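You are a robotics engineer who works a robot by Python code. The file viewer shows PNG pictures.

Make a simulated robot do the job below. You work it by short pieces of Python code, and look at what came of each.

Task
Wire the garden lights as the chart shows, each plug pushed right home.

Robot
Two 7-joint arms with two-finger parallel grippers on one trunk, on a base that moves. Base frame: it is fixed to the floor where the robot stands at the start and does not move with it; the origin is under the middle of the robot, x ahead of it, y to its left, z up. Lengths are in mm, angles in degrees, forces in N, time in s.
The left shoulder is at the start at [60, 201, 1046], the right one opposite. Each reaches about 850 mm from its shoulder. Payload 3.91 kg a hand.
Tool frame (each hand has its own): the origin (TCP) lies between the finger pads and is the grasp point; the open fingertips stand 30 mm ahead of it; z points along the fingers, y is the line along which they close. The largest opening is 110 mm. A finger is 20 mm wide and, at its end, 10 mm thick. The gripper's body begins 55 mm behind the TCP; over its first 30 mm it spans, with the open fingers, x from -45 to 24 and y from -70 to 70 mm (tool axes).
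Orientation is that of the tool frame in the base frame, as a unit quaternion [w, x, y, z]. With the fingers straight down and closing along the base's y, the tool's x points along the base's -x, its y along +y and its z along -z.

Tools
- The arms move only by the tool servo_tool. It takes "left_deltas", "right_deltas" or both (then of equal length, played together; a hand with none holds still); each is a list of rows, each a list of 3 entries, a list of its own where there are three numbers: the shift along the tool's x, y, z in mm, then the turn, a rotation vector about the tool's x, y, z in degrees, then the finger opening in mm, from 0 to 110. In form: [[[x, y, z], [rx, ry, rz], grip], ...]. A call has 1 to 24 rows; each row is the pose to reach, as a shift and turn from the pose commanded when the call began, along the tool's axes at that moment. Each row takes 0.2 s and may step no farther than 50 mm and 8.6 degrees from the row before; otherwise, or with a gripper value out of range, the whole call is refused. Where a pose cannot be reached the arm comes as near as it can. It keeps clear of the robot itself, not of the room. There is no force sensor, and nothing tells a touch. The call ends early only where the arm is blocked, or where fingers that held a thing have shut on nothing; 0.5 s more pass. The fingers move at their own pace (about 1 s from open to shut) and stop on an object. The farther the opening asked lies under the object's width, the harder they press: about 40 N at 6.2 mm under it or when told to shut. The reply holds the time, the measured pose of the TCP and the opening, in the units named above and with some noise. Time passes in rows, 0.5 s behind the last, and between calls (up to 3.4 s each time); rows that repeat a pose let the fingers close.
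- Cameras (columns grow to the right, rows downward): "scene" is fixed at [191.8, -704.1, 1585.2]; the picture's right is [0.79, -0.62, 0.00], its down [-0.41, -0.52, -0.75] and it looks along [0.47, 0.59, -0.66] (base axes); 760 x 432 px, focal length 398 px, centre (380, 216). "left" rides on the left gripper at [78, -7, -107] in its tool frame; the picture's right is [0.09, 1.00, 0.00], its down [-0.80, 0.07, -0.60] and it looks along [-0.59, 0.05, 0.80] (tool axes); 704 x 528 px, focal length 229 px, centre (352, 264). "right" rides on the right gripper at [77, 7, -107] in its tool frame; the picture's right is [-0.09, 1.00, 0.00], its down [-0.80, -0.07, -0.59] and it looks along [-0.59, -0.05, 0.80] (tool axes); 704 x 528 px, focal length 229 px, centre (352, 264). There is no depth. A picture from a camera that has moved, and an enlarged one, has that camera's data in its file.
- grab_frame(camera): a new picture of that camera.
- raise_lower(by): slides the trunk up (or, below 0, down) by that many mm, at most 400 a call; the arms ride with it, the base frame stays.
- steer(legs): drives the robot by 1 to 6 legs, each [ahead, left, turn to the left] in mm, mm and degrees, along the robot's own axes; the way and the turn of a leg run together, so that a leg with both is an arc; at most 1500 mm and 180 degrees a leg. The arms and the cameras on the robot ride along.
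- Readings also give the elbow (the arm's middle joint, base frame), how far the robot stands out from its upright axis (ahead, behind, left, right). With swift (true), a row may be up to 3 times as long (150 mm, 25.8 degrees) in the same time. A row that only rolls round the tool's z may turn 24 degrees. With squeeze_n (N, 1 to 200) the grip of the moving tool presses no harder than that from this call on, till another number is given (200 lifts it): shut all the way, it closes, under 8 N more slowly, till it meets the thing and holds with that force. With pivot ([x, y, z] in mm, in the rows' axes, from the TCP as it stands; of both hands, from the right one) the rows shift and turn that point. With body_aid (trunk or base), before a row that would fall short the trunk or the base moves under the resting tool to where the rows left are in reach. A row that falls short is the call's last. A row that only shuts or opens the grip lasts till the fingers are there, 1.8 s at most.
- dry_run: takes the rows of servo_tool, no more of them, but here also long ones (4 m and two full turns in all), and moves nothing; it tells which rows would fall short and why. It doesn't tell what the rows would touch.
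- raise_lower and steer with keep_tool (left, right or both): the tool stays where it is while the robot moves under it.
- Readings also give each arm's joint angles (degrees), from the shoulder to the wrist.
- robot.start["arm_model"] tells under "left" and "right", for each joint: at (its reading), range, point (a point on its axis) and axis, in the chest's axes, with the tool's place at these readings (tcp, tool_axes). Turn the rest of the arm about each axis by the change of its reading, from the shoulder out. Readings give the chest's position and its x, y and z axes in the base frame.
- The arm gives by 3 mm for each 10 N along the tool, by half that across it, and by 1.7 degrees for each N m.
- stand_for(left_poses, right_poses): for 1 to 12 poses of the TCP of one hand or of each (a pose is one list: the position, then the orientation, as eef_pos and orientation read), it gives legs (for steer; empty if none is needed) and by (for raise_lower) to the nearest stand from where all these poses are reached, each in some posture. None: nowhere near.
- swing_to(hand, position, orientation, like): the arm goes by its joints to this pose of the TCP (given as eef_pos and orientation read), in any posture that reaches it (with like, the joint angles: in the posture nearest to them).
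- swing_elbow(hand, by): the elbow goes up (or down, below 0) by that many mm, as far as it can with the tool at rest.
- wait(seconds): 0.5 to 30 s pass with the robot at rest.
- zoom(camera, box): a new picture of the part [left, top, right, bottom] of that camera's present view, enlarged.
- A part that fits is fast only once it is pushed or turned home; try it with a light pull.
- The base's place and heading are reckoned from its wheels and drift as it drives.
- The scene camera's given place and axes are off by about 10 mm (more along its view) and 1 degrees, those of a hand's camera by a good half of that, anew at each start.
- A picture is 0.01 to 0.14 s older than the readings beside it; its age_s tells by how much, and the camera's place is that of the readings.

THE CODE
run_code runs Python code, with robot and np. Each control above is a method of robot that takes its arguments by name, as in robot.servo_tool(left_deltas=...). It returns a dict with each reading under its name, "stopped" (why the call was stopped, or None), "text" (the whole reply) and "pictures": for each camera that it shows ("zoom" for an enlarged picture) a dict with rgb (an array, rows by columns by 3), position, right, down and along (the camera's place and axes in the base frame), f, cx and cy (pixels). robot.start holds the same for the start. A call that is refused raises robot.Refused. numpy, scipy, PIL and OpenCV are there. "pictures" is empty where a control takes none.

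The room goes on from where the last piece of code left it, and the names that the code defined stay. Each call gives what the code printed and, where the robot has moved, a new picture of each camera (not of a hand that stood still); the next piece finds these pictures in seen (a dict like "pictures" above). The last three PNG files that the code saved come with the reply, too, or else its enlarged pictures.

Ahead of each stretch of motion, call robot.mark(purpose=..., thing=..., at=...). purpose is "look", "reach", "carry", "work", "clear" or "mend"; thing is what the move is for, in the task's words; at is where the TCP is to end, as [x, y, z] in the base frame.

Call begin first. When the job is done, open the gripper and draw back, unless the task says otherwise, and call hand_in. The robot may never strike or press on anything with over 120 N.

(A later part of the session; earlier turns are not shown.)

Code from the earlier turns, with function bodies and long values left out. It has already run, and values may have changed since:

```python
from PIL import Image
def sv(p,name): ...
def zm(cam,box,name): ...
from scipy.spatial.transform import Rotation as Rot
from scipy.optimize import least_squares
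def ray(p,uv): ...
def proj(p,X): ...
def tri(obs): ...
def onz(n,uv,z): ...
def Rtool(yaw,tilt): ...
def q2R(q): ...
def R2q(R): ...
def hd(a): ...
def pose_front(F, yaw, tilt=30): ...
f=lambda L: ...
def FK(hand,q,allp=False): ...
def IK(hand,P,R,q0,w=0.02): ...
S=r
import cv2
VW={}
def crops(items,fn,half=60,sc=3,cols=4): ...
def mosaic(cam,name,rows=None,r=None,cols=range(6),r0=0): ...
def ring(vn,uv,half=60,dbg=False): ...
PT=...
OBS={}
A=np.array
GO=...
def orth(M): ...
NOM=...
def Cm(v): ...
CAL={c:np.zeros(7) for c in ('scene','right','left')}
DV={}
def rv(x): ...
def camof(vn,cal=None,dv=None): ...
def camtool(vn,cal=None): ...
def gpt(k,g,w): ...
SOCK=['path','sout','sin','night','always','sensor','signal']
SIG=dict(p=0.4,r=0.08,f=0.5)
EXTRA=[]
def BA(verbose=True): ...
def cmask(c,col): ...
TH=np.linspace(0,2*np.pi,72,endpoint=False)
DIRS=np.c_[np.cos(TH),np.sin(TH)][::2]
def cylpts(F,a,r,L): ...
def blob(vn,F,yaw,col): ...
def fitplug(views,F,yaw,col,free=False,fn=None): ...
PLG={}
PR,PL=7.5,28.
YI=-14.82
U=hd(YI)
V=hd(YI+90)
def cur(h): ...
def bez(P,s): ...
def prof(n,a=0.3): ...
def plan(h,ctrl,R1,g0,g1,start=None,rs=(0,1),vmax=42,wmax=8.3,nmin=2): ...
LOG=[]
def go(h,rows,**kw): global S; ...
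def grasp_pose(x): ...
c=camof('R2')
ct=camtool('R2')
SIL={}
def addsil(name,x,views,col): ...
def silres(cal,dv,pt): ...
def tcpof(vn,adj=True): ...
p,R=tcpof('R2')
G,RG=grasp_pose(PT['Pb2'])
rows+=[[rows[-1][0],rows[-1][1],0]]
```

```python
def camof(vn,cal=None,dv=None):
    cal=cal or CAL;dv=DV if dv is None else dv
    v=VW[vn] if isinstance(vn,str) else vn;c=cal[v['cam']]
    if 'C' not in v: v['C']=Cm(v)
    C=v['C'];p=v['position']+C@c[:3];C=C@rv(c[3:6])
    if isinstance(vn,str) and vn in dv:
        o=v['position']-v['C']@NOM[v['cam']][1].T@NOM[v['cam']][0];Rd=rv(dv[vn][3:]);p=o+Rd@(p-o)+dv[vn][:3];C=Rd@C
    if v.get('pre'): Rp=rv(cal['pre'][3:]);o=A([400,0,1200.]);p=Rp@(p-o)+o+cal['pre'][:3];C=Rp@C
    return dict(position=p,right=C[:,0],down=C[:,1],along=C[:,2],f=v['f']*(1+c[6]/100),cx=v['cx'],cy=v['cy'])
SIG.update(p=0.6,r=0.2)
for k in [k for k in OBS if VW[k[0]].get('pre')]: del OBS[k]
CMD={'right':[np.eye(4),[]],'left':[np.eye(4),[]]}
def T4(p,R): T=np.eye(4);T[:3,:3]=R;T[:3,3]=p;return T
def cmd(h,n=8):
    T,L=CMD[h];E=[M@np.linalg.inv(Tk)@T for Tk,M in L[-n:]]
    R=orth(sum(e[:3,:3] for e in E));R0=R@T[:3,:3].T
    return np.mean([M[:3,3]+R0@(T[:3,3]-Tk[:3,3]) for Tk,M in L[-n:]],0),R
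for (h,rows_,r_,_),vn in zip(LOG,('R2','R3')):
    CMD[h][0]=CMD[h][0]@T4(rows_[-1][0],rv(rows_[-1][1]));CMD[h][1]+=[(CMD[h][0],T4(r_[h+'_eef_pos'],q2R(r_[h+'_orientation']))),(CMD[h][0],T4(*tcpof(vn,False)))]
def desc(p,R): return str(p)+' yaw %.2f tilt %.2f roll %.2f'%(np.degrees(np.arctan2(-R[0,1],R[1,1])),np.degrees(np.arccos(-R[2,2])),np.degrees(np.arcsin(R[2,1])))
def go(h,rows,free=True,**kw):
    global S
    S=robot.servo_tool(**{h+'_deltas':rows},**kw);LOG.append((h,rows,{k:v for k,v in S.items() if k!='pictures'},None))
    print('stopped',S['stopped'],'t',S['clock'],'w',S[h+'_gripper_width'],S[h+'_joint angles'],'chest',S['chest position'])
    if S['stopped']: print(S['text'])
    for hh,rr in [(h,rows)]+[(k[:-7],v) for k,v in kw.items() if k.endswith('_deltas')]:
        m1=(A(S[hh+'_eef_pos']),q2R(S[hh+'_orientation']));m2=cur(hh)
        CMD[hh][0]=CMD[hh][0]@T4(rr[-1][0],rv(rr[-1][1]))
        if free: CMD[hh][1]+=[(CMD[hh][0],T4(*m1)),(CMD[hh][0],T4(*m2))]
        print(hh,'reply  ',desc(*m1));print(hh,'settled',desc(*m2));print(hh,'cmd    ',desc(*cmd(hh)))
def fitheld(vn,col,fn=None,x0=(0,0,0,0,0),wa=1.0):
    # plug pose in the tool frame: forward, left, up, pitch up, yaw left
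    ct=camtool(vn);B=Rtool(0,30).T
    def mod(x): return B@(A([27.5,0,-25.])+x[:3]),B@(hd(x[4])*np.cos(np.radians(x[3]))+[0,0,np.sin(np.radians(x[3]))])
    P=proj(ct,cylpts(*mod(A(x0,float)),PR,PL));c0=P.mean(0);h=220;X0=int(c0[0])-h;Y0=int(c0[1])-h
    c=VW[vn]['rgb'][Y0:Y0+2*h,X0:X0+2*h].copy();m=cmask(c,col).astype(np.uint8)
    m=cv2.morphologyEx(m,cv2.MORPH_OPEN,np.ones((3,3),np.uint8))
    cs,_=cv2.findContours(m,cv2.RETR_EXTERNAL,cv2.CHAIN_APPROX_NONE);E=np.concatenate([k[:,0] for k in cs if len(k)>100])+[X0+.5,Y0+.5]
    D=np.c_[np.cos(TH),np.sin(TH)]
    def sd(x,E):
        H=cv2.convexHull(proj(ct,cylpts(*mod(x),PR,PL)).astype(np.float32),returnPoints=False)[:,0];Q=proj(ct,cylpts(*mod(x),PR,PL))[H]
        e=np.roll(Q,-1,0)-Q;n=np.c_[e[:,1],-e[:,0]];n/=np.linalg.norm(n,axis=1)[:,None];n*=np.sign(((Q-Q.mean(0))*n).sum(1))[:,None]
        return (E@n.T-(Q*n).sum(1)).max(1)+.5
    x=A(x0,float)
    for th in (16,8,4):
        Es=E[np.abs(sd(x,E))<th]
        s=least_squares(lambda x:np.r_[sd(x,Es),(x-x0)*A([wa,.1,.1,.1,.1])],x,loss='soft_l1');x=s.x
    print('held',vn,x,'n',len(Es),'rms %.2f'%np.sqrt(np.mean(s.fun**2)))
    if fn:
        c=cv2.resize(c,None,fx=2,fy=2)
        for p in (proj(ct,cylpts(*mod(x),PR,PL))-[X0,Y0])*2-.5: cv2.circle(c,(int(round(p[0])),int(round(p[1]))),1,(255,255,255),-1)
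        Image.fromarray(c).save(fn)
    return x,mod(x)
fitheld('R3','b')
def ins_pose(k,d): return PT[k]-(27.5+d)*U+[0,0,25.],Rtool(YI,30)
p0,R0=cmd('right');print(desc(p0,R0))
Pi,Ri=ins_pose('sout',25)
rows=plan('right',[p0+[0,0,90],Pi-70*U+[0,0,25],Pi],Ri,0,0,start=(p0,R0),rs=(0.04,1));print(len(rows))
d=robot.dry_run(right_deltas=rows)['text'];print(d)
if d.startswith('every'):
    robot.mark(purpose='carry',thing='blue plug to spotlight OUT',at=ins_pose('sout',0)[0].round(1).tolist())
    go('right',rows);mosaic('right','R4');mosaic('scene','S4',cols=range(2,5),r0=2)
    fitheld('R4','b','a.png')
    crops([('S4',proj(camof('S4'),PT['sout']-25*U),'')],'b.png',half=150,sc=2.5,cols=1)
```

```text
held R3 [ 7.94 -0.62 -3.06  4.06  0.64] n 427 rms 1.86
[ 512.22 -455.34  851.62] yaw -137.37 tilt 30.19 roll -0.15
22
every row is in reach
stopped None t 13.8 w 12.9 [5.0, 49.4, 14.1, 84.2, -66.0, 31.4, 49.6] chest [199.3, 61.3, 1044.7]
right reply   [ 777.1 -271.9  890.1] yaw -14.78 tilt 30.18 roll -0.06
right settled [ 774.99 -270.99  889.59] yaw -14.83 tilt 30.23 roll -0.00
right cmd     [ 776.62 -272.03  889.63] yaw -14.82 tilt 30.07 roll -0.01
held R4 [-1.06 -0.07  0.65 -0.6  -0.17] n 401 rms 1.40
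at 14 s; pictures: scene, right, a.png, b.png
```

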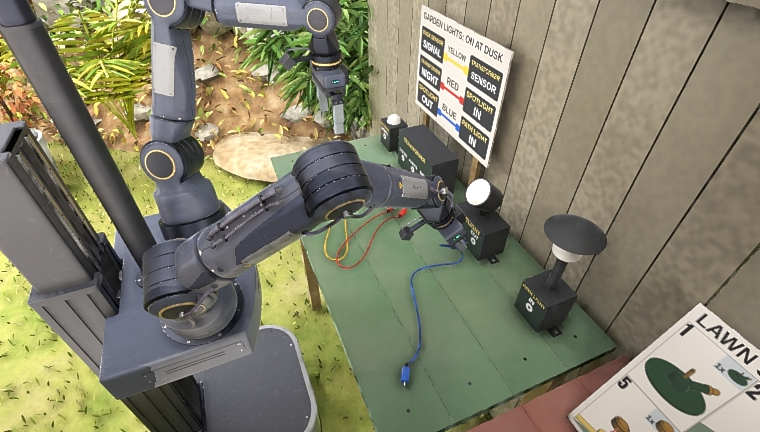

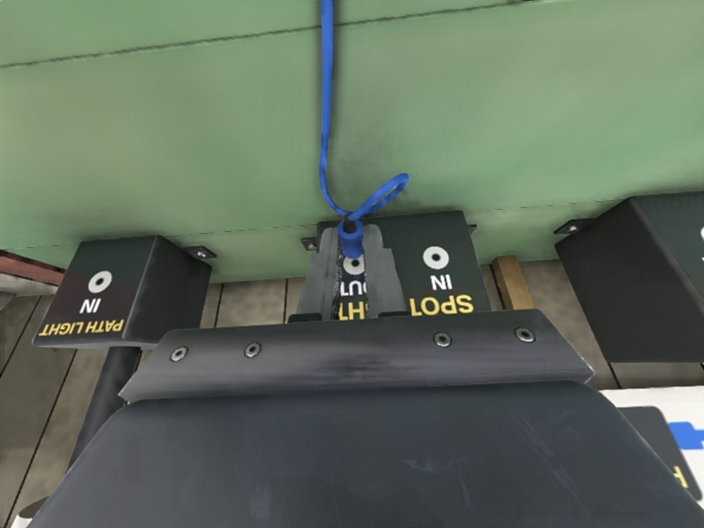

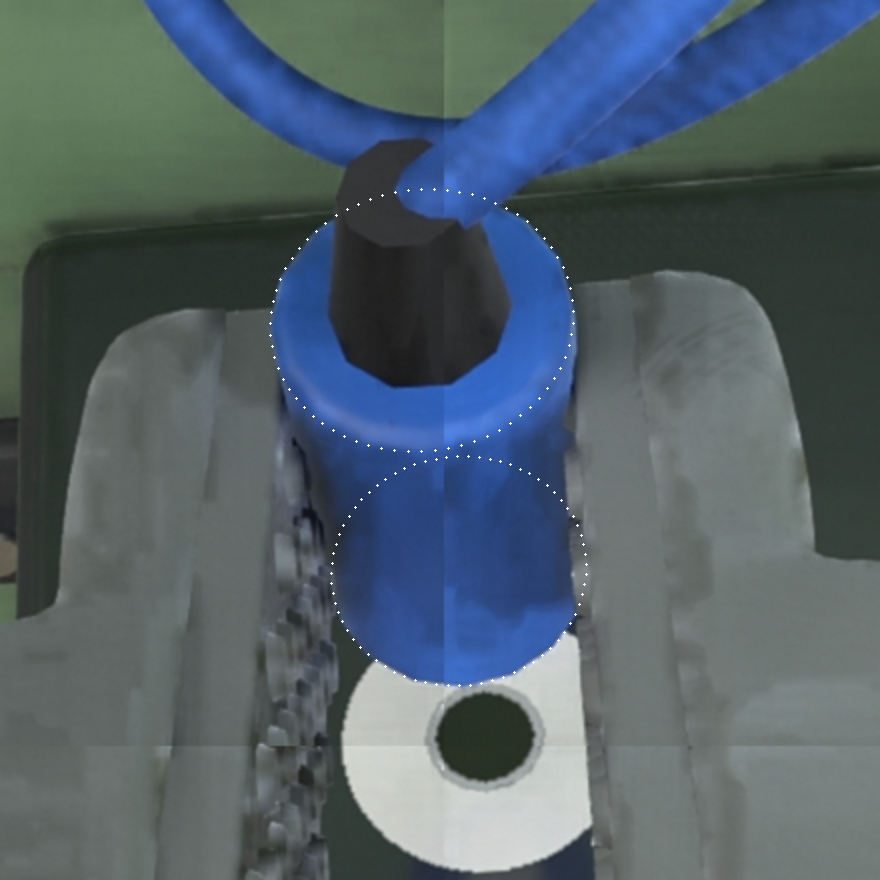

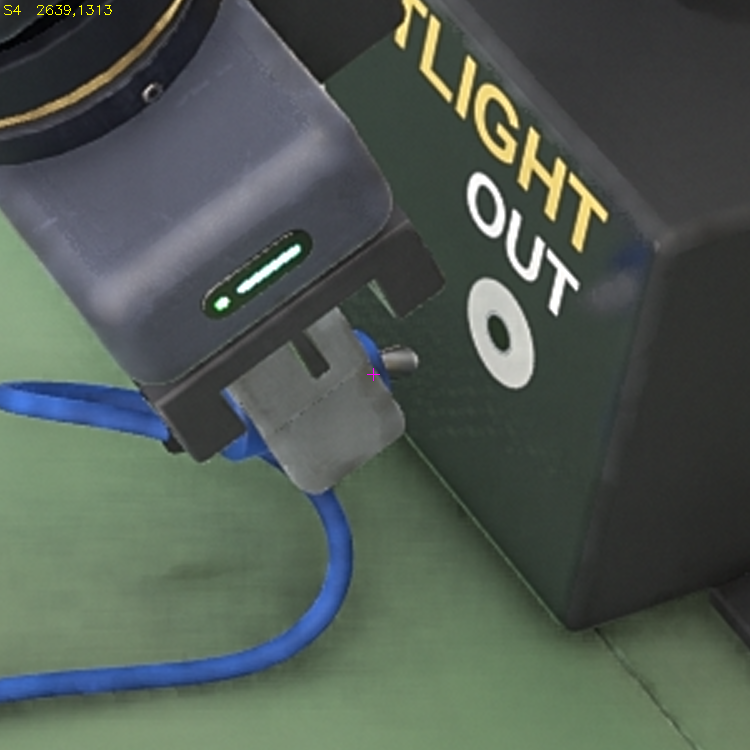

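```python
def hole(vn,uv,half=70):
    im=VW[vn]['rgb'];x0=int(uv[0])-half;y0=int(uv[1])-half;c=im[y0:y0+2*half,x0:x0+2*half]
    m=(c.min(2)<105).astype(np.uint8);cs,_=cv2.findContours(m,cv2.RETR_LIST,cv2.CHAIN_APPROX_NONE);out=[]
    for cc in cs:
        if len(cc)<60: continue
        e=cv2.fitEllipse(cc)
        if abs(cv2.contourArea(cc)/(np.pi*e[1][0]*e[1][1]/4)-1)<.03 and e[1][1]<75: out.append((np.linalg.norm(A(e[0])-half),A(e[0])+.5+[x0,y0],e[1]))
    return min(out,key=lambda o:o[0])[1:] if out else None
def addsock(vn,ks,tgt=None):
    c=camof(vn)
    for k in ks:
        b=ring(vn,proj(c,PT[k]),half=160);print(k,proj(c,PT[k]),b)
        if b:
            sh=proj(c,PT[k]+0.5*U)-proj(c,PT[k]);OBS[vn,k]=b[1]-sh
    if tgt:
        b=hole(vn,proj(c,PT[tgt]));print(tgt,proj(c,PT[tgt]),b)
        if b: OBS[vn,tgt]=b[0]-(proj(c,PT[tgt]+0.5*U)-proj(c,PT[tgt]))
PRI={}
def prires(cal,dv,pt):
    r=[np.zeros(1)]
    for vn,(p,R) in PRI.items():
        if vn not in dv: continue
        c=camof(vn,cal,dv);ct=camtool(vn,cal);Rr=np.c_[c['right'],c['down'],c['along']]@np.c_[ct['right'],ct['down'],ct['along']].T
        r+=[(c['position']-Rr@ct['position']-p)/0.6,np.degrees(cv2.Rodrigues(Rr@R.T)[0][:,0])/0.15]
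    r.append(A([(pt[k]-pt['night'])@U for k in SOCK])/1.0);r.append(A([(pt[k]-pt['night'])[2] for k in SOCK])/0.5)
    return np.concatenate(r)
EXTRA[:]=[silres,prires];PRI['R4']=cmd('right')
addsock('R4',['path','sin'],'sout');BA(False)
def report():
    for k in CAL: print(k,CAL[k])
    print({k:PT[k] for k in SOCK});print([(k,(proj(camof(k[0]),PT[k[1]])-uv).round(1)) for k,uv in OBS.items() if np.abs(proj(camof(k[0]),PT[k[1]])-uv).max()>1.5])
report();print(DV)
def offs(vn,k,held):
    p,R=tcpof(vn);F=p+R@held[0];a=R@held[1];B=A([U,V,[0,0,1]])
    print('tcp',desc(p,R));print('face',B@(F-PT[k]),'tip',B@(F+9.5*a-PT[k]),'axis',np.degrees(B@a)[1:]);return F,a
x,held=fitheld('R4','b',wa=10);F,a=offs('R4','sout',held)
crops([('S4',proj(camof('S4'),F+9.5*a),'tip'),('S4',proj(camof('S4'),PT['sout']+U*((F+9.5*a-PT['sout'])@U)),'axis')],'a.png',half=40,sc=6,cols=2)
```

```text
path [ 618.35 1691.79] (array([ 600.24, 1691.67]), array([ 598.26, 1690.12]), array([ 98.57, 160.28]), array([34.5, 55.8]))
sin [2605.11 1547.6 ] (array([2616.02, 1546.42]), array([2616.36, 1544.6 ]), array([128.85, 153.  ]), array([45.16, 53.92]))
sout [2127.71 1581.94] (array([2132.48, 1579.49]), (43.211307525634766, 48.06136703491211))
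scene [ 4.55  2.88  8.47 -0.28 -0.13 -0.57  0.11]
right [-0.53 -3.4   6.29 -0.05  0.19  0.09 -0.09]
left [  0.44  -2.32 -10.14   0.04  -0.46   0.04  -0.04]
pre [ 0. -0.  0. -0. -0. -0.]
g [ 23.64  46.06  25.29 -64.1    9.68   0.94  30.28]
tz [818.37]
{'path': array([ 770.88, -497.24,  863.73]), 'sout': array([ 827.02, -285.41,  863.58]), 'sin': array([ 843.44, -223.16,  863.58]), 'night': array([896.66, -21.74, 863.64]), 'always': array([914.59,  46.12, 863.64]), 'sensor': array([932.57, 114.05, 863.63]), 'signal': array([970.81, 258.9 , 863.63])}
[]
{'R1': array([-0.37, -0.  ,  0.26, -0.11,  0.15, -0.04]), 'L1': array([-0.37,  0.47,  0.35, -0.04,  0.05, -0.06]), 'R2': array([ 0.12,  0.41,  0.  , -0.12,  0.1 , -0.19]), 'R4': array([ 1.21, -1.01, -0.28,  0.03,  0.11,  0.08])}
held R4 [-0.21 -0.08 -0.4  -0.71 -0.17] n 405 rms 1.45
tcp [ 776.2  -272.    889.31] yaw -14.75 tilt 30.12 roll 0.00
face [-25.2   -0.08   0.38] tip [-15.71  -0.1    0.29] axis [-0.1  -0.59]
at 14 s; pictures: a.png
```

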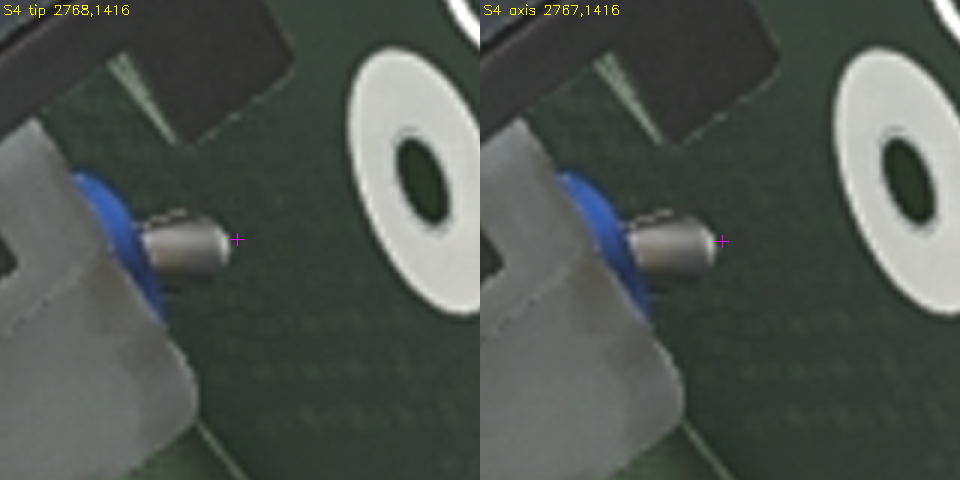

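```python
def shift_rows(h,ds,g=0):
    R=cmd(h)[1];gs=g if isinstance(g,(list,tuple)) else [g]*len(ds)
    return [[(R.T@A(d,float)).round(2).tolist(),[0,0,0],gg] for d,gg in zip(ds,gs)]
def look(h,k,n,col):
    hn=h[0].upper()+str(n);sn='S'+str(n)
    mosaic(h,hn,r0=1);uv=proj(camof('S1'),PT[k]-15*U)/6
    p=robot.zoom(camera='scene',box=[uv[0]-30,uv[1]-36,uv[0]+30,uv[1]+36])['pictures']['zoom'];VW[sn]=dict(p,cam='scene')
    crops([(sn,proj(camof(sn),PT[k]),k)],'b.png',half=90,sc=4,cols=1)
    return hn,sn
Zu=A([0,0,1.])
robot.mark(purpose='work',thing='blue plug into spotlight OUT',at=ins_pose('sout',0)[0].round(1).tolist())
go('right',shift_rows('right',[U*d-0.3*Zu for d in (7,13,17,20.5,24,27,29.5)]),free=False)
hn,sn=look('right','sout',5,'b');x,held=fitheld(hn,'b','a.png',wa=3)
addsock(hn,['path','sin']);BA(False);offs(hn,'sout',held)
```

```text
stopped None t 15.5 w 12.9 [5.9, 53.3, 16.5, 76.6, -62.4, 34.9, 43.2] chest [199.3, 62.3, 1045.7]
right reply   [ 801.5 -278.2  888.9] yaw -14.85 tilt 29.67 roll 0.01
right settled [ 801.09 -278.36  890.45] yaw -14.76 tilt 29.70 roll 0.17
right cmd     [ 805.14 -279.58  889.33] yaw -14.82 tilt 30.07 roll -0.01
held R5 [-0.27  0.13 -0.22 -0.31  0.25] n 379 rms 1.44
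path [ 372.48 1620.98] (array([ 380.36, 1634.56]), array([ 377.84, 1632.33]), array([104.81, 186.71]), array([36.77, 65.46]))
sin [2671.32 1441.4 ] (array([2674.18, 1461.18]), array([2674.46, 1458.65]), array([142.71, 176.35]), array([49.59, 61.66]))
tcp [ 800.77 -278.48  889.33] yaw -14.70 tilt 29.63 roll 0.09
face [-0.07  0.1  -0.23] tip [ 9.43  0.16 -0.34] axis [ 0.36 -0.68]
at 16 s; pictures: scene, right, b.png, a.png
```

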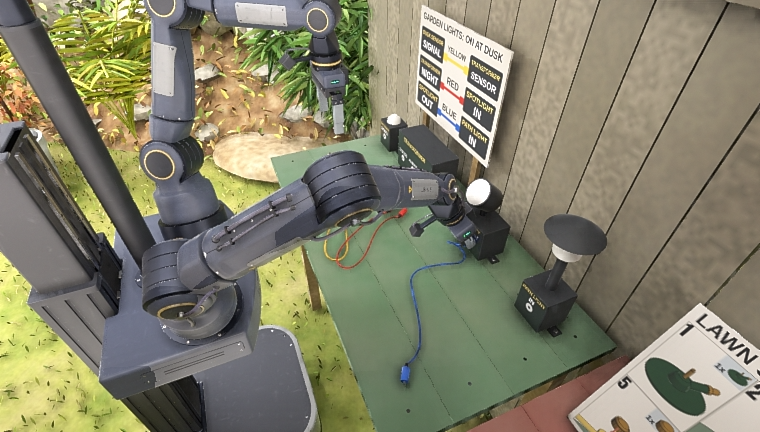

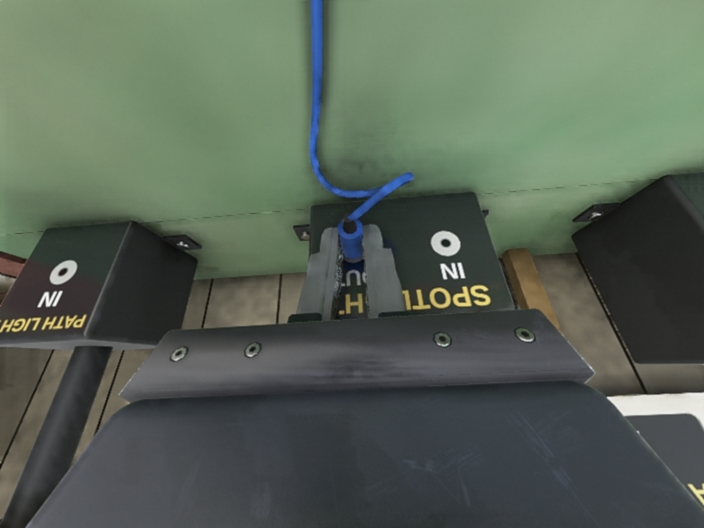

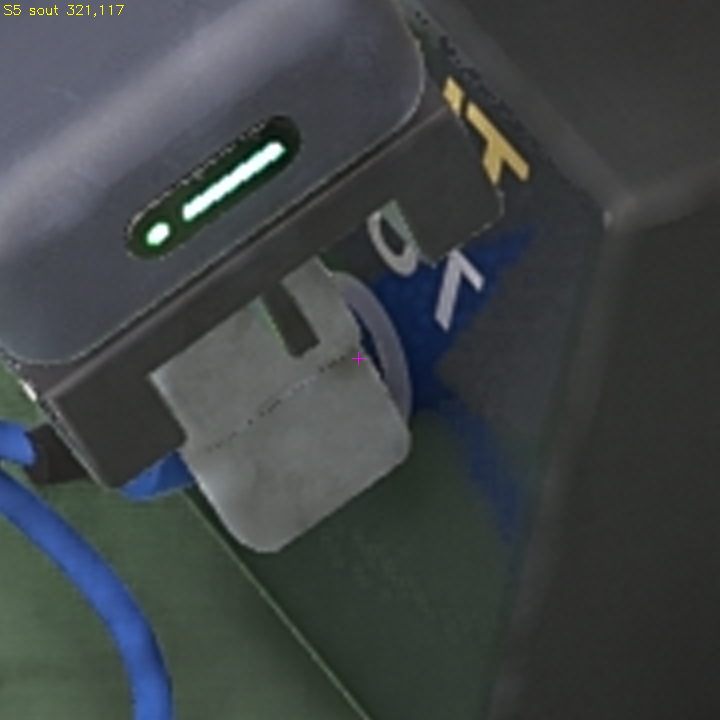

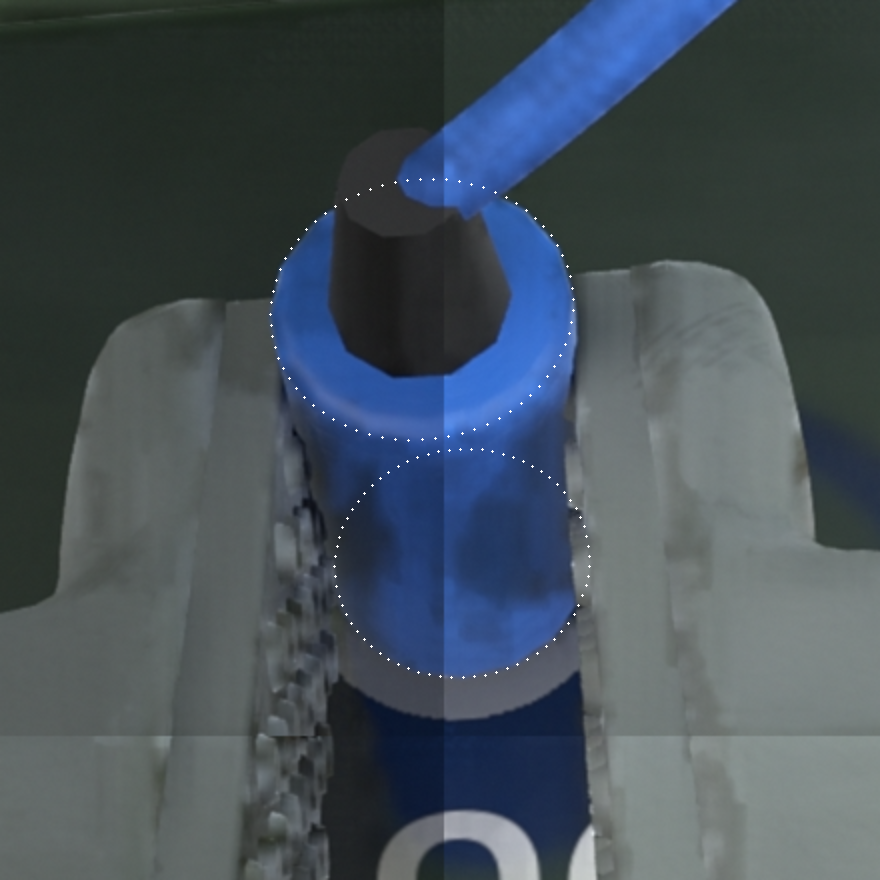

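```python
robot.mark(purpose='work',thing='light pull on blue plug in spotlight OUT',at=ins_pose('sout',0)[0].round(1).tolist())
go('right',shift_rows('right',[-U*d for d in (3.5,5.6)]),free=False)
hn,sn=look('right','sout',6,'b');x,held=fitheld(hn,'b','a.png',wa=3)
addsock(hn,['path','sin']);BA(False);offs(hn,'sout',held)
mosaic('scene','S6b',cols=range(2,4),r0=4)
PLG['b1']=fitplug(['S6b'],PT['Pb1'][:3],PT['Pb1'][3],'b',False,'c.png')
```

```text
stopped None t 16.1 w 12.9 [5.7, 52.8, 15.8, 77.6, -63.2, 33.8, 44.5] chest [200.2, 61.8, 1047.3]
right reply   [ 801.3 -278.2  888.6] yaw -14.72 tilt 30.27 roll 0.17
right settled [ 800.99 -278.43  888.59] yaw -14.78 tilt 30.28 roll 0.08
right cmd     [ 799.73 -278.14  889.33] yaw -14.82 tilt 30.07 roll -0.01
held R6 [-0.54  0.14 -0.04 -0.4   0.24] n 380 rms 1.43
path [ 369.35 1633.16] (array([ 377.97, 1634.67]), array([ 375.49, 1632.54]), array([105.6 , 185.92]), array([37.7 , 65.61]))
sin [2677.44 1457.37] (array([2674.51, 1460.79]), array([2674.83, 1458.3 ]), array([143.52, 176.43]), array([49.88, 61.59]))
tcp [ 800.97 -278.34  888.75] yaw -14.79 tilt 30.29 roll 0.05
face [ 0.08  0.27 -0.26] tip [ 9.58  0.31 -0.28] axis [ 0.27 -0.12]
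b [ 464.68 -445.18  825.92 -136.71    7.5    28.01] rms 0.5
at 16 s; pictures: scene, b.png, a.png, c.png
```

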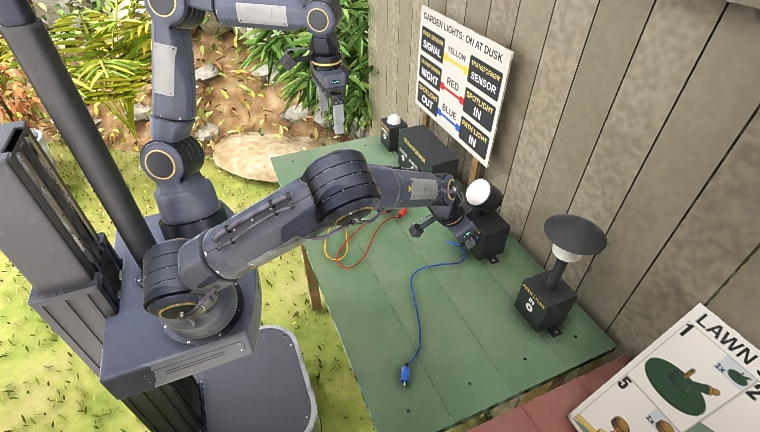

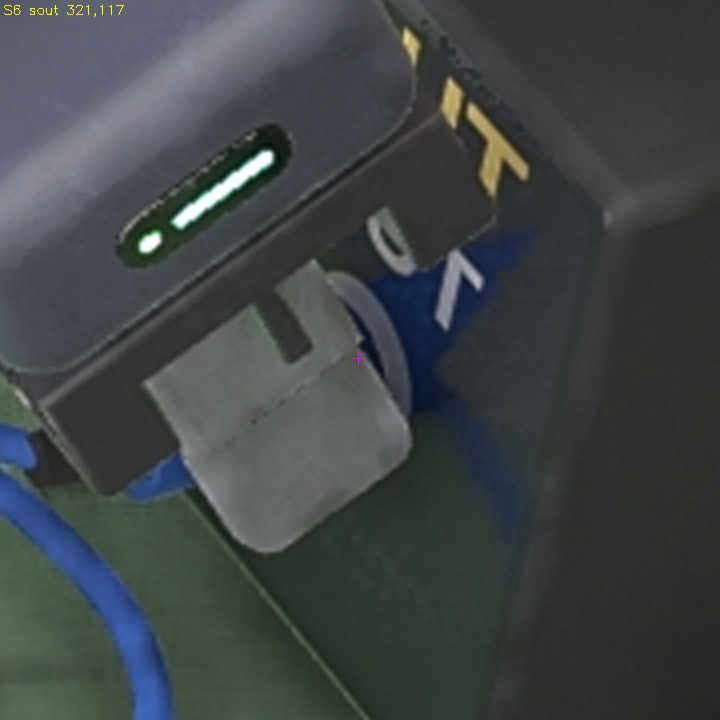

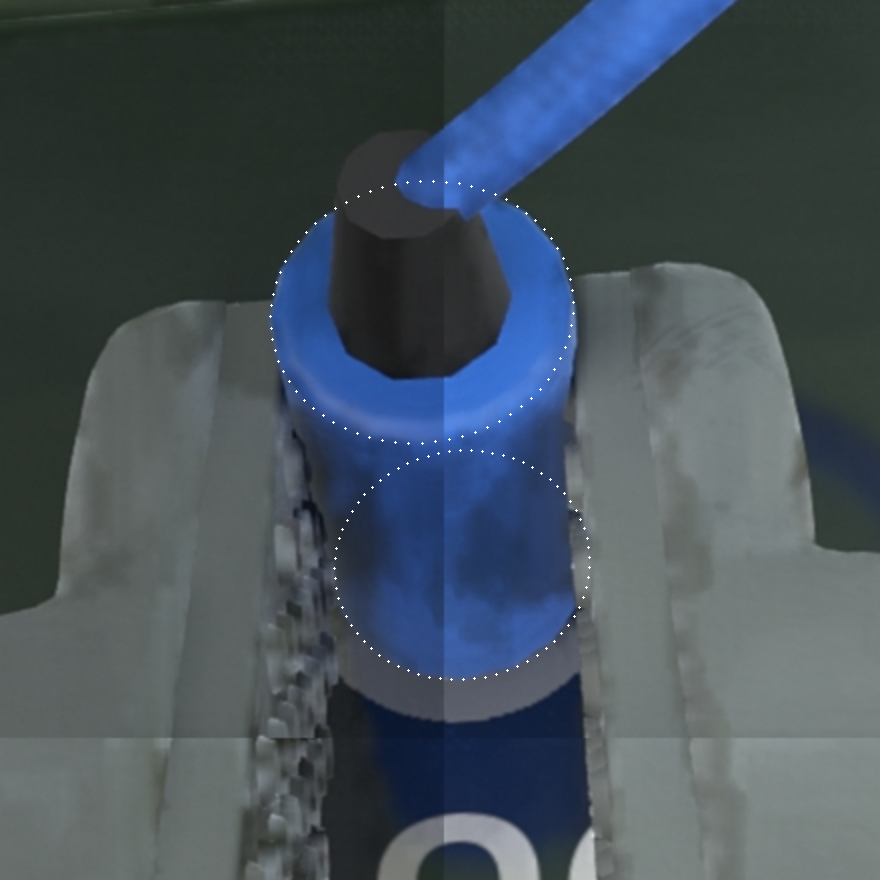

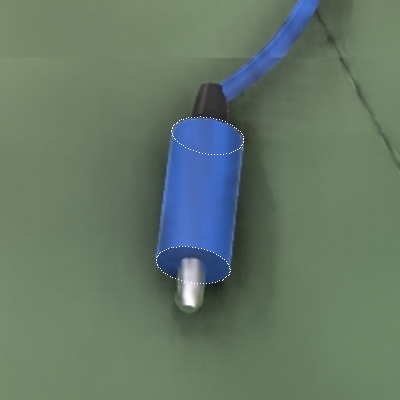

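```python
def plan2(h,ctrl,R1,n,rr,g0,g1,start=None,a=0.3):
    p0,R0=start or cmd(h);w=Rot.from_matrix(R0.T@R1).as_rotvec(degrees=True)
    W=A([bez([p0]+list(ctrl),s) for s in prof(n,a)]);k=np.r_[np.zeros(rr[0]),prof(rr[1]-rr[0],0.2),np.ones(n-rr[1])]
    print('max step %.1f mm %.2f deg'%(np.linalg.norm(np.diff(np.r_[[p0],W],axis=0),axis=1).max(),np.diff(np.r_[0,k]).max()*np.linalg.norm(w)),'last',(W[-7:]-W[-1]).round(0).tolist())
    return [[(R0.T@(p-p0)).round(2).tolist(),(w*kk).round(3).tolist(),round(float(g0+(g1-g0)*min(1,(i+1)/max(1,int(n*0.6)))),1)] for i,(p,kk) in enumerate(zip(W,k))]
def reach_rows(h,G,RG,n,nd,up,g0=30,g1=30,start=None,lift=0):
    # travel (n rows) to 'up' mm above G, blended with the descent (nd rows, overlapping by 2)
    p0,R0=start or cmd(h);w=Rot.from_matrix(R0.T@RG).as_rotvec(degrees=True);N=n+nd-2
    k=np.r_[prof(n,0.22),np.ones(N-n)];kp=np.r_[prof(n,0.35),np.ones(N-n)];kd=np.r_[np.zeros(N-nd),prof(nd,0.4)]
    W=p0+np.outer(kp,G+up*Zu-p0)-np.outer(kd,up*Zu)+np.outer(4*kp*(1-kp),lift*Zu)
    print('max step %.1f mm %.2f deg'%(np.linalg.norm(np.diff(np.r_[[p0],W],axis=0),axis=1).max(),np.diff(np.r_[0,k]).max()*np.linalg.norm(w)),'last',(W[-7:]-W[-1]).round(0).tolist())
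    return [[(R0.T@(p-p0)).round(2).tolist(),(w*kk).round(3).tolist(),round(float(g0+(g1-g0)*min(1,(i+1)/max(1,int(n*0.7)))),1)] for i,(p,kk) in enumerate(zip(W,k))]
def release(h,thing):
    p,R=cmd(h);b=-0.42*U+0.91*Zu
    robot.mark(purpose='clear',thing=thing,at=(p+45*b).round(1).tolist())
    go(h,shift_rows(h,[0*U,6*b,24*b,45*b],30))
release('right','blue plug in spotlight OUT')
hn,sn=look('right','sout',7,'b')
mosaic('scene','S7b',cols=range(2,4),r0=4)
PLG['b1']=fitplug(['S7b'],PT['Pb1'][:3],PT['Pb1'][3],'b',False);print(PT['Pb1'],PT['Pb2'])
G,RG=grasp_pose(PT['Pb1']);print(G)
rows=reach_rows('right',G,RG,19,6,40);rows+=[[rows[-1][0],rows[-1][1],0]]
print(robot.dry_run(right_deltas=rows)['text'])
```

```text
stopped None t 17.8 w 29.9 [5.7, 46.5, 18.4, 82.1, -62.1, 37.5, 44.4] chest [199.7, 61.8, 1047.4]
right reply   [ 780.5 -271.8  930.6] yaw -14.86 tilt 29.98 roll -0.42
right settled [ 780.14 -272.93  929.79] yaw -14.96 tilt 30.06 roll -0.47
right cmd     [ 781.24 -273.06  930.01] yaw -14.84 tilt 30.06 roll -0.12
b [ 464.68 -445.2   825.92 -136.52    7.5    28.01] rms 0.59
[ 464.47 -445.4   826.01 -137.15] [ 491.2  -474.2   825.99 -137.23]
[ 484.63 -426.7   851.01]
max step 26.7 mm 8.16 deg last [[9.0, 4.0, 41.0], [3.0, 1.0, 38.0], [0.0, 0.0, 30.0], [0.0, 0.0, 20.0], [0.0, 0.0, 10.0], [0.0, 0.0, 3.0], [0.0, 0.0, 0.0]]
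every row is in reach
at 18 s; pictures: scene, right, b.png
```

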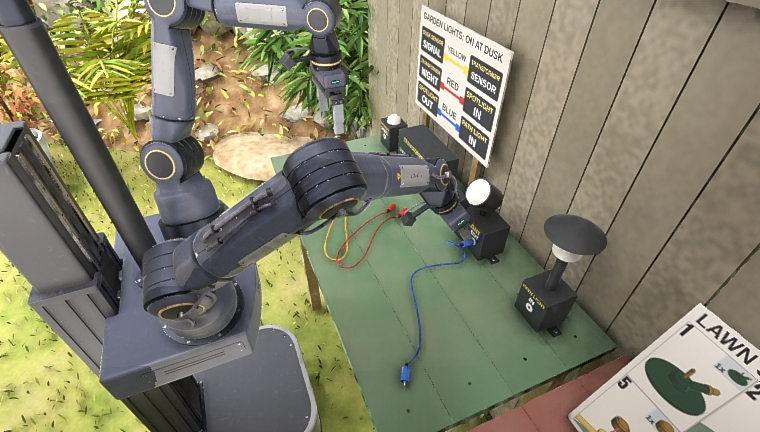

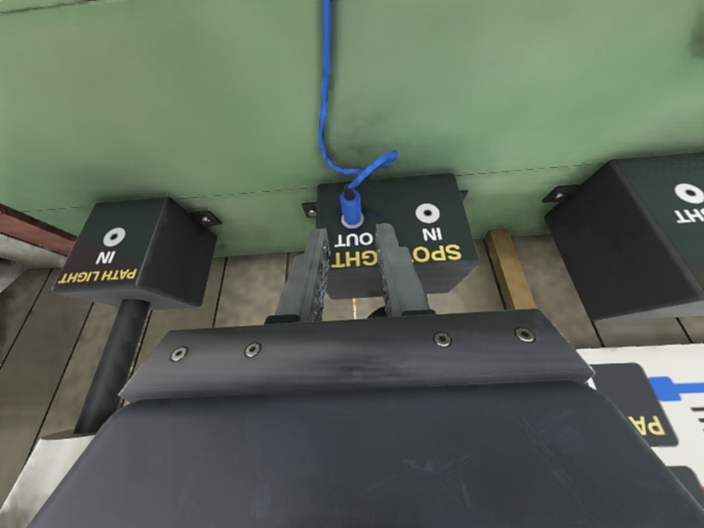

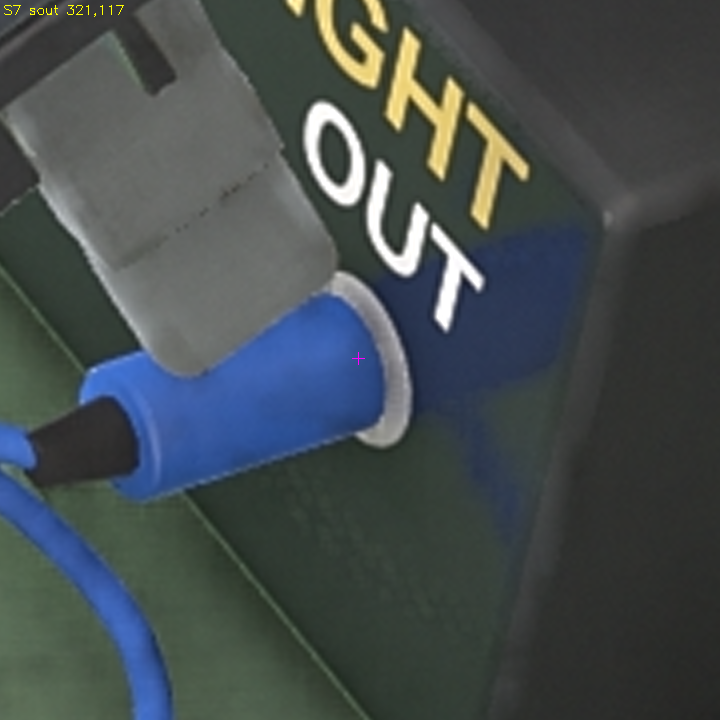

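```python
PRI['R7']=cmd('right');addsock('R7',['path','sin','night'])
robot.mark(purpose='reach',thing='blue lead, second plug',at=G.round(1).tolist())
go('right',rows)
mosaic('right','R8',cols=range(2,4),r0=2);mosaic('scene','S8',cols=range(3,4),r0=4)
fitheld('R8','b','a.png',wa=10);crops([('S8',proj(camof('S8'),G-[0,0,20]),'')],'b.png',half=130,sc=2,cols=1)
```

```text
path [ 686.12 1421.71] (array([ 685.89, 1422.41]), array([ 684.38, 1420.29]), array([ 86.41, 143.64]), array([34.13, 53.7 ]))
sin [2575.46 1277.35] (array([2566.41, 1279.98]), array([2566.7 , 1277.92]), array([111.36, 140.78]), array([38.75, 49.22]))
night [4166.7  1155.94] (array([4139.36, 1161.16]), array([4144.37, 1157.79]), array([100.15, 186.34]), array([33.57, 63.75]))
stopped None t 23.4 w 13.5 [4.3, 39.8, -15.0, 101.5, -48.5, 55.8, 142.8] chest [199.3, 61.2, 1045.1]
right reply   [ 485.5 -426.8  852.3] yaw -136.90 tilt 29.90 roll 0.02
right settled [ 484.44 -427.54  850.23] yaw -137.09 tilt 29.92 roll 0.00
right cmd     [ 484.45 -426.61  851.17] yaw -137.17 tilt 30.04 roll 0.02
held R8 [ 5.37 -0.33 -3.05  3.07  1.28] n 492 rms 2.98
at 23 s; pictures: scene, right, a.png, b.png
```

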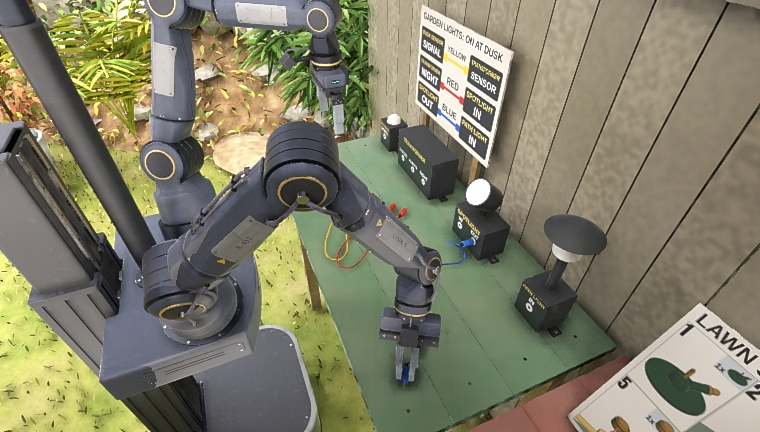

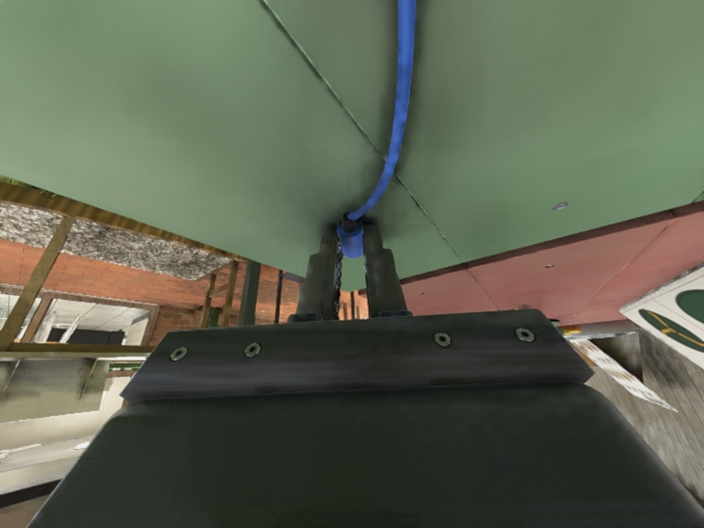

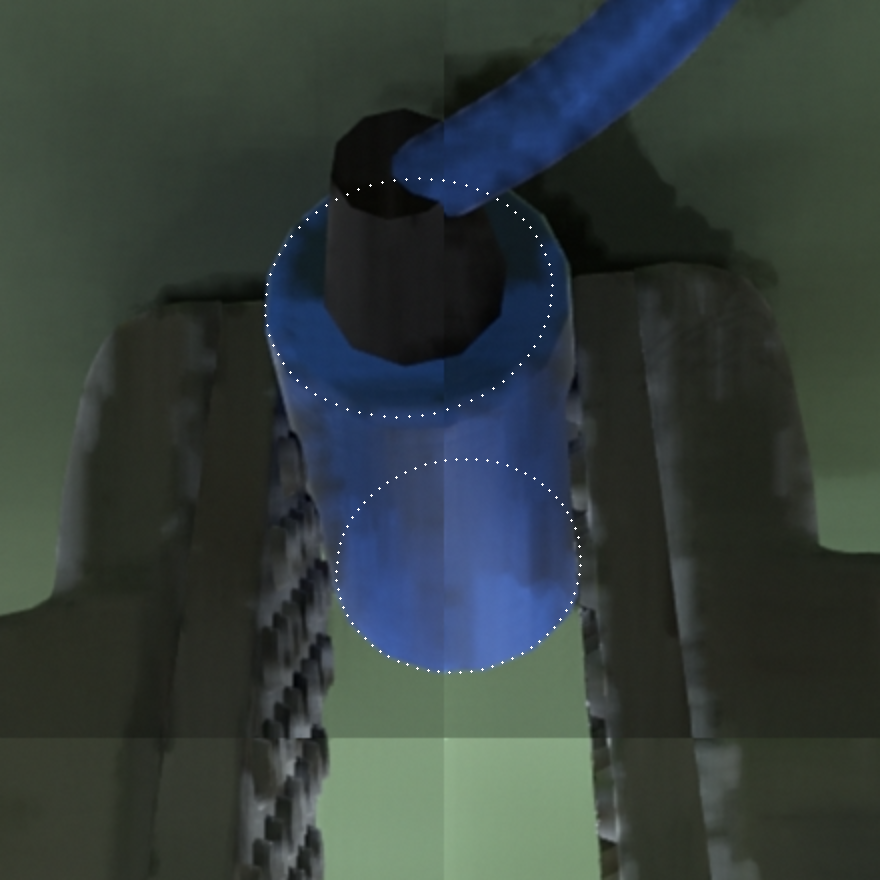

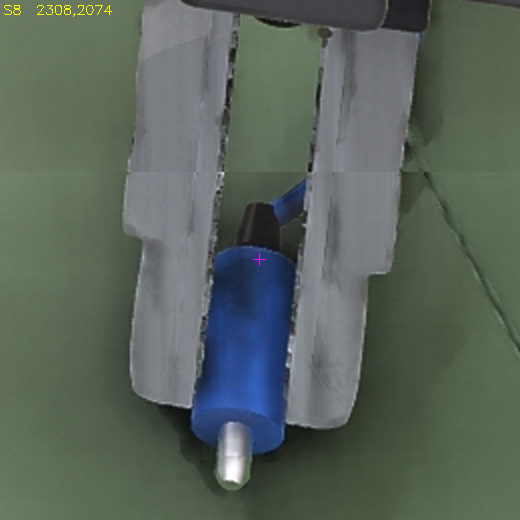

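```python
def carry(h,k,thing,c1=90):
    p0,R0=cmd(h);Pi,Ri=ins_pose(k,25);L=np.linalg.norm((Pi-p0)[:2])
    rows=plan(h,[p0+[0,0,c1],Pi-min(70,L*0.3)*U+[0,0,min(25,L*0.08)],Pi],Ri,0,0,start=(p0,R0),rs=(0.04,1),vmax=28);print(len(rows))
    d=robot.dry_run(**{h+'_deltas':rows})['text'];print(d)
    assert d.startswith('every')
    robot.mark(purpose='carry',thing=thing,at=ins_pose(k,0)[0].round(1).tolist());go(h,rows)
def measure(h,k,n,col,others,free=True,wa=2):
    hn,sn=look(h,k,n,col);x,held=fitheld(hn,col,'a.png',wa=wa)
    if free: PRI[hn]=cmd(h)
    addsock(hn,others,k if free else None);BA(False);F,a=offs(hn,k,held)
    if free: crops([(sn,proj(camof(sn),F+8.5*a),'tip'),(sn,proj(camof(sn),PT[k]+U*((F+8.5*a-PT[k])@U)),'axis')],'b.png',half=50,sc=5,cols=2)
    return F,a
carry('right','path','blue plug to path light IN')
F,a=measure('right','path',9,'b',['sin'])
```

```text
22
every row is in reach
stopped None t 28.3 w 13.5 [35.4, 47.8, 27.4, 74.0, -48.7, 33.0, 6.9] chest [200.0, 60.3, 1045.4]
right reply   [ 721.1 -484.5  888.6] yaw -14.60 tilt 30.02 roll 0.11
right settled [ 719.36 -486.44  888.85] yaw -14.64 tilt 30.12 roll 0.14
right cmd     [ 720.28 -483.93  889.31] yaw -14.72 tilt 30.06 roll 0.02
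held R9 [-2.93 -0.21  0.4  -1.02 -0.68] n 419 rms 1.32
sin [4410.87 1418.21] None
path [2152.52 1583.56] (array([2153.07, 1584.15]), (47.79793930053711, 54.69143295288086))
tcp [ 719.63 -485.92  888.96] yaw -14.73 tilt 30.07 roll 0.05
face [-27.77  -2.97  -0.03] tip [-18.27  -3.07  -0.19] axis [-0.59 -0.95]
at 28 s; pictures: scene, right, a.png, b.png
```

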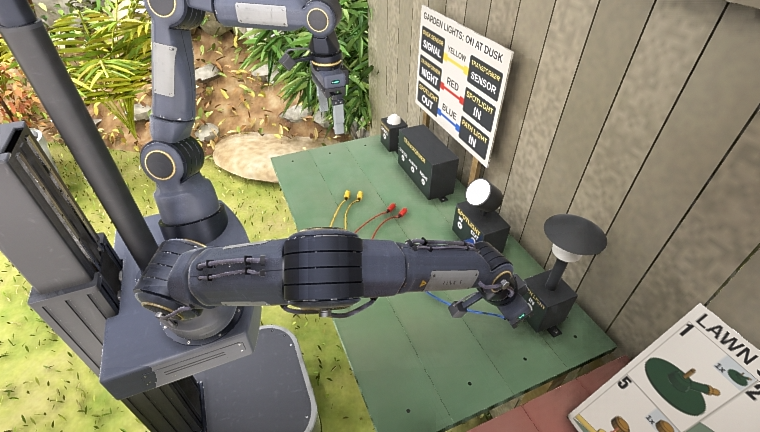

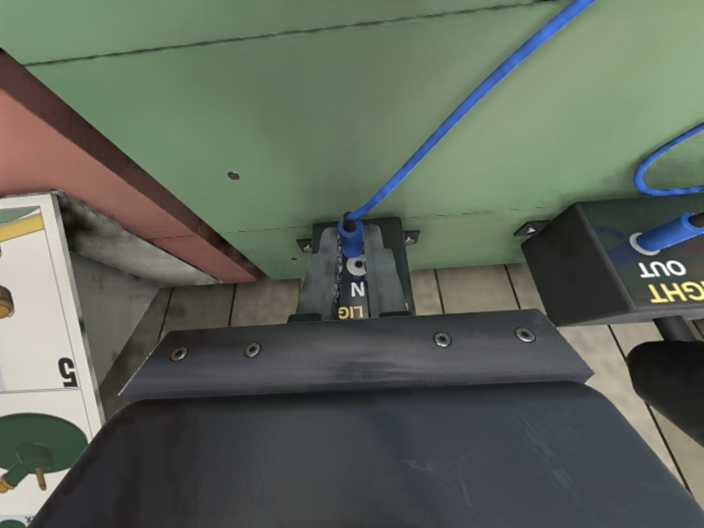

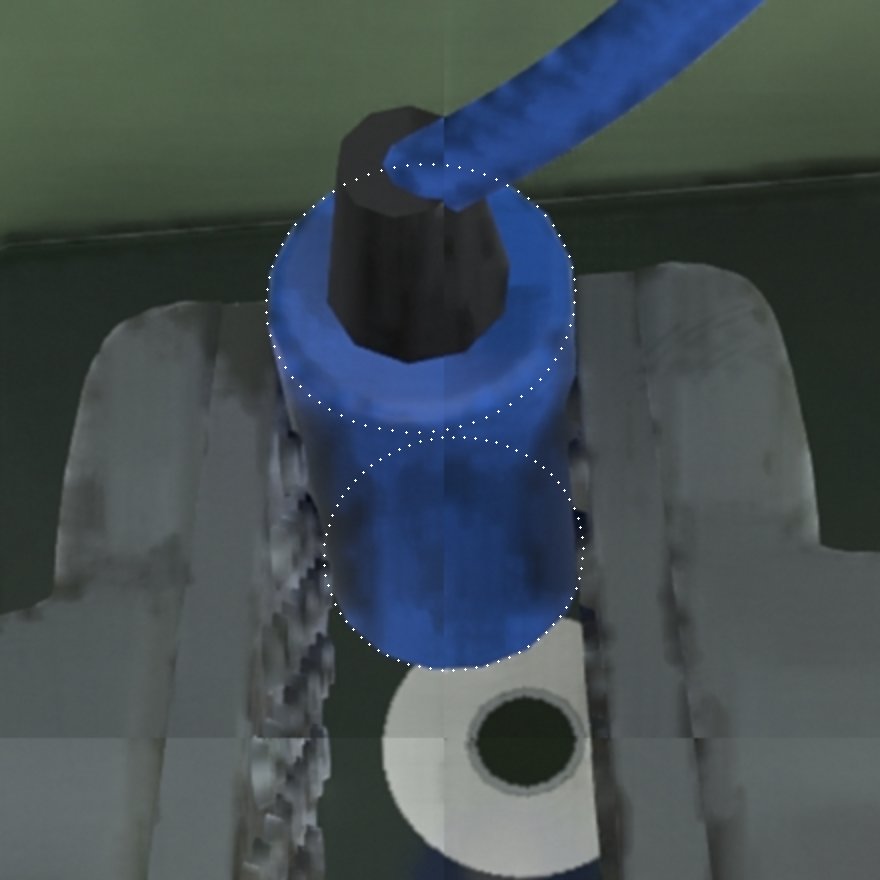

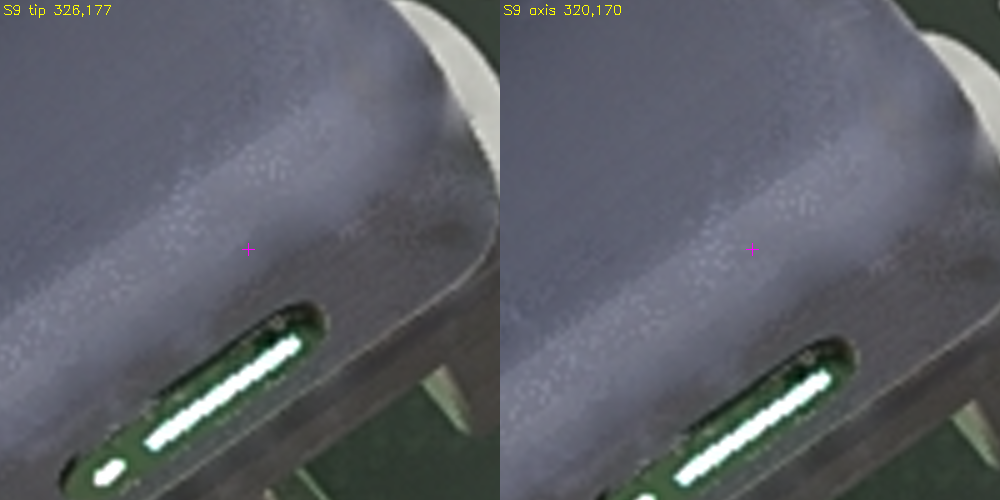

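```python
def arcfit(vn,k,thr=None,fn=None):
    c=camof(vn);th=np.linspace(0,2*np.pi,120,endpoint=False);D=np.outer(np.cos(th),V)+np.outer(np.sin(th),Zu);uv0=proj(c,PT[k])
    X0,Y0=(uv0-160).astype(int);im=VW[vn]['rgb'][Y0:Y0+320,X0:X0+320];g=cv2.GaussianBlur(im.min(2).astype(np.float32),(0,0),1)
    rs=np.linspace(7.6,12.4,97);P=proj(c,PT[k]+rs[None,:,None]*D[:,None,:]);Q=(P-[X0+.5,Y0+.5]).astype(np.float32)
    pr=cv2.remap(g,Q[...,0],Q[...,1],cv2.INTER_LINEAR);gr=pr[:,:-8]-pr[:,8:];i=gr.argmax(1)+4;ok=gr.max(1)>15
    dr=rs[i]-10;N=np.c_[np.cos(th),np.sin(th)];best=None
    for a_ in np.arange(-2.2,2.2,.05):
        for b_ in np.arange(-1.5,1.5,.05):
            inl=ok&(np.abs(dr-N@[a_,b_])<.1)
            if best is None or inl.sum()>best.sum(): best=inl
    o=np.linalg.lstsq(N[best],dr[best],rcond=None)[0];print('arc',k,o,'n',best.sum())
    if fn:
        d=cv2.resize(im,None,fx=2,fy=2)
        for j in np.nonzero(best)[0]: cv2.circle(d,tuple((Q[j,i[j]]*2+.5).round().astype(int).tolist()),1,(255,0,255),-1)
        Image.fromarray(d).save(fn)
    return proj(c,PT[k]+o[0]*V+o[1]*Zu)
print(arcfit('R9','path'),OBS['R9','path'])
def screw(vn,k,half=70):
    uv=proj(camof(vn),PT[k]);x0,y0=(uv-half).astype(int);c=VW[vn]['rgb'][y0:y0+2*half,x0:x0+2*half].astype(float)
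    if c.shape[:2]!=(2*half,2*half): return
    bg=np.median(c.reshape(-1,3),0);m=(np.abs(c-bg).max(2)>25).astype(np.uint8);m=cv2.morphologyEx(m,cv2.MORPH_CLOSE,np.ones((7,7),np.uint8))
    cs,_=cv2.findContours(m,cv2.RETR_EXTERNAL,cv2.CHAIN_APPROX_NONE);M=cv2.moments(cv2.convexHull(max(cs,key=cv2.contourArea)))
    p=A([M['m10'],M['m01']])/M['m00']+[x0+.5,y0+.5];print('screw',k,uv,p,M['m00']);return p
screw('R9','sC')
go('right',shift_rows('right',[U*5+V*1.5,U*10.5+V*2.6+0.1*Zu,U*13+V*2.7+0.1*Zu]))
hn,sn=look('right','path',10,'b');x,held=fitheld(hn,'b','a.png',x0=(-1.5,0,0,0,0),wa=6)
OBS[hn,'path']=arcfit(hn,'path',fn='b.png');screw(hn,'sC');PRI[hn]=cmd('right');BA(False);F,a=offs(hn,'path',held)
```

```text
arc path [0.37 0.3 ] n 36
[2155.59 1584.5 ] [2152.92 1582.69]
screw sC [1400.62 1048.07] [1401.66 1055.09] 2734.5
stopped None t 29.1 w 13.5 [33.9, 49.7, 27.4, 70.6, -48.4, 34.7, 6.3] chest [200.1, 60.3, 1045.4]
right reply   [ 735.7 -484.9  889.8] yaw -14.71 tilt 30.13 roll 0.15
right settled [ 734.67 -485.52  889.39] yaw -14.76 tilt 30.10 roll 0.21
right cmd     [ 733.94 -484.92  889.35] yaw -14.72 tilt 30.05 roll 0.03
held R10 [-2.69 -0.29  0.65 -0.34 -0.78] n 411 rms 1.70
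arc path [1.39 0.33] n 29
screw sC [1280.64  943.36] [1298.76  954.45] 3393.0
tcp [ 734.05 -486.06  889.35] yaw -14.77 tilt 30.07 roll 0.07
face [-13.3   -0.1    0.35] tip [-3.8  -0.22  0.3 ] axis [-0.74 -0.28]
at 29 s; pictures: scene, right, a.png, b.png
```

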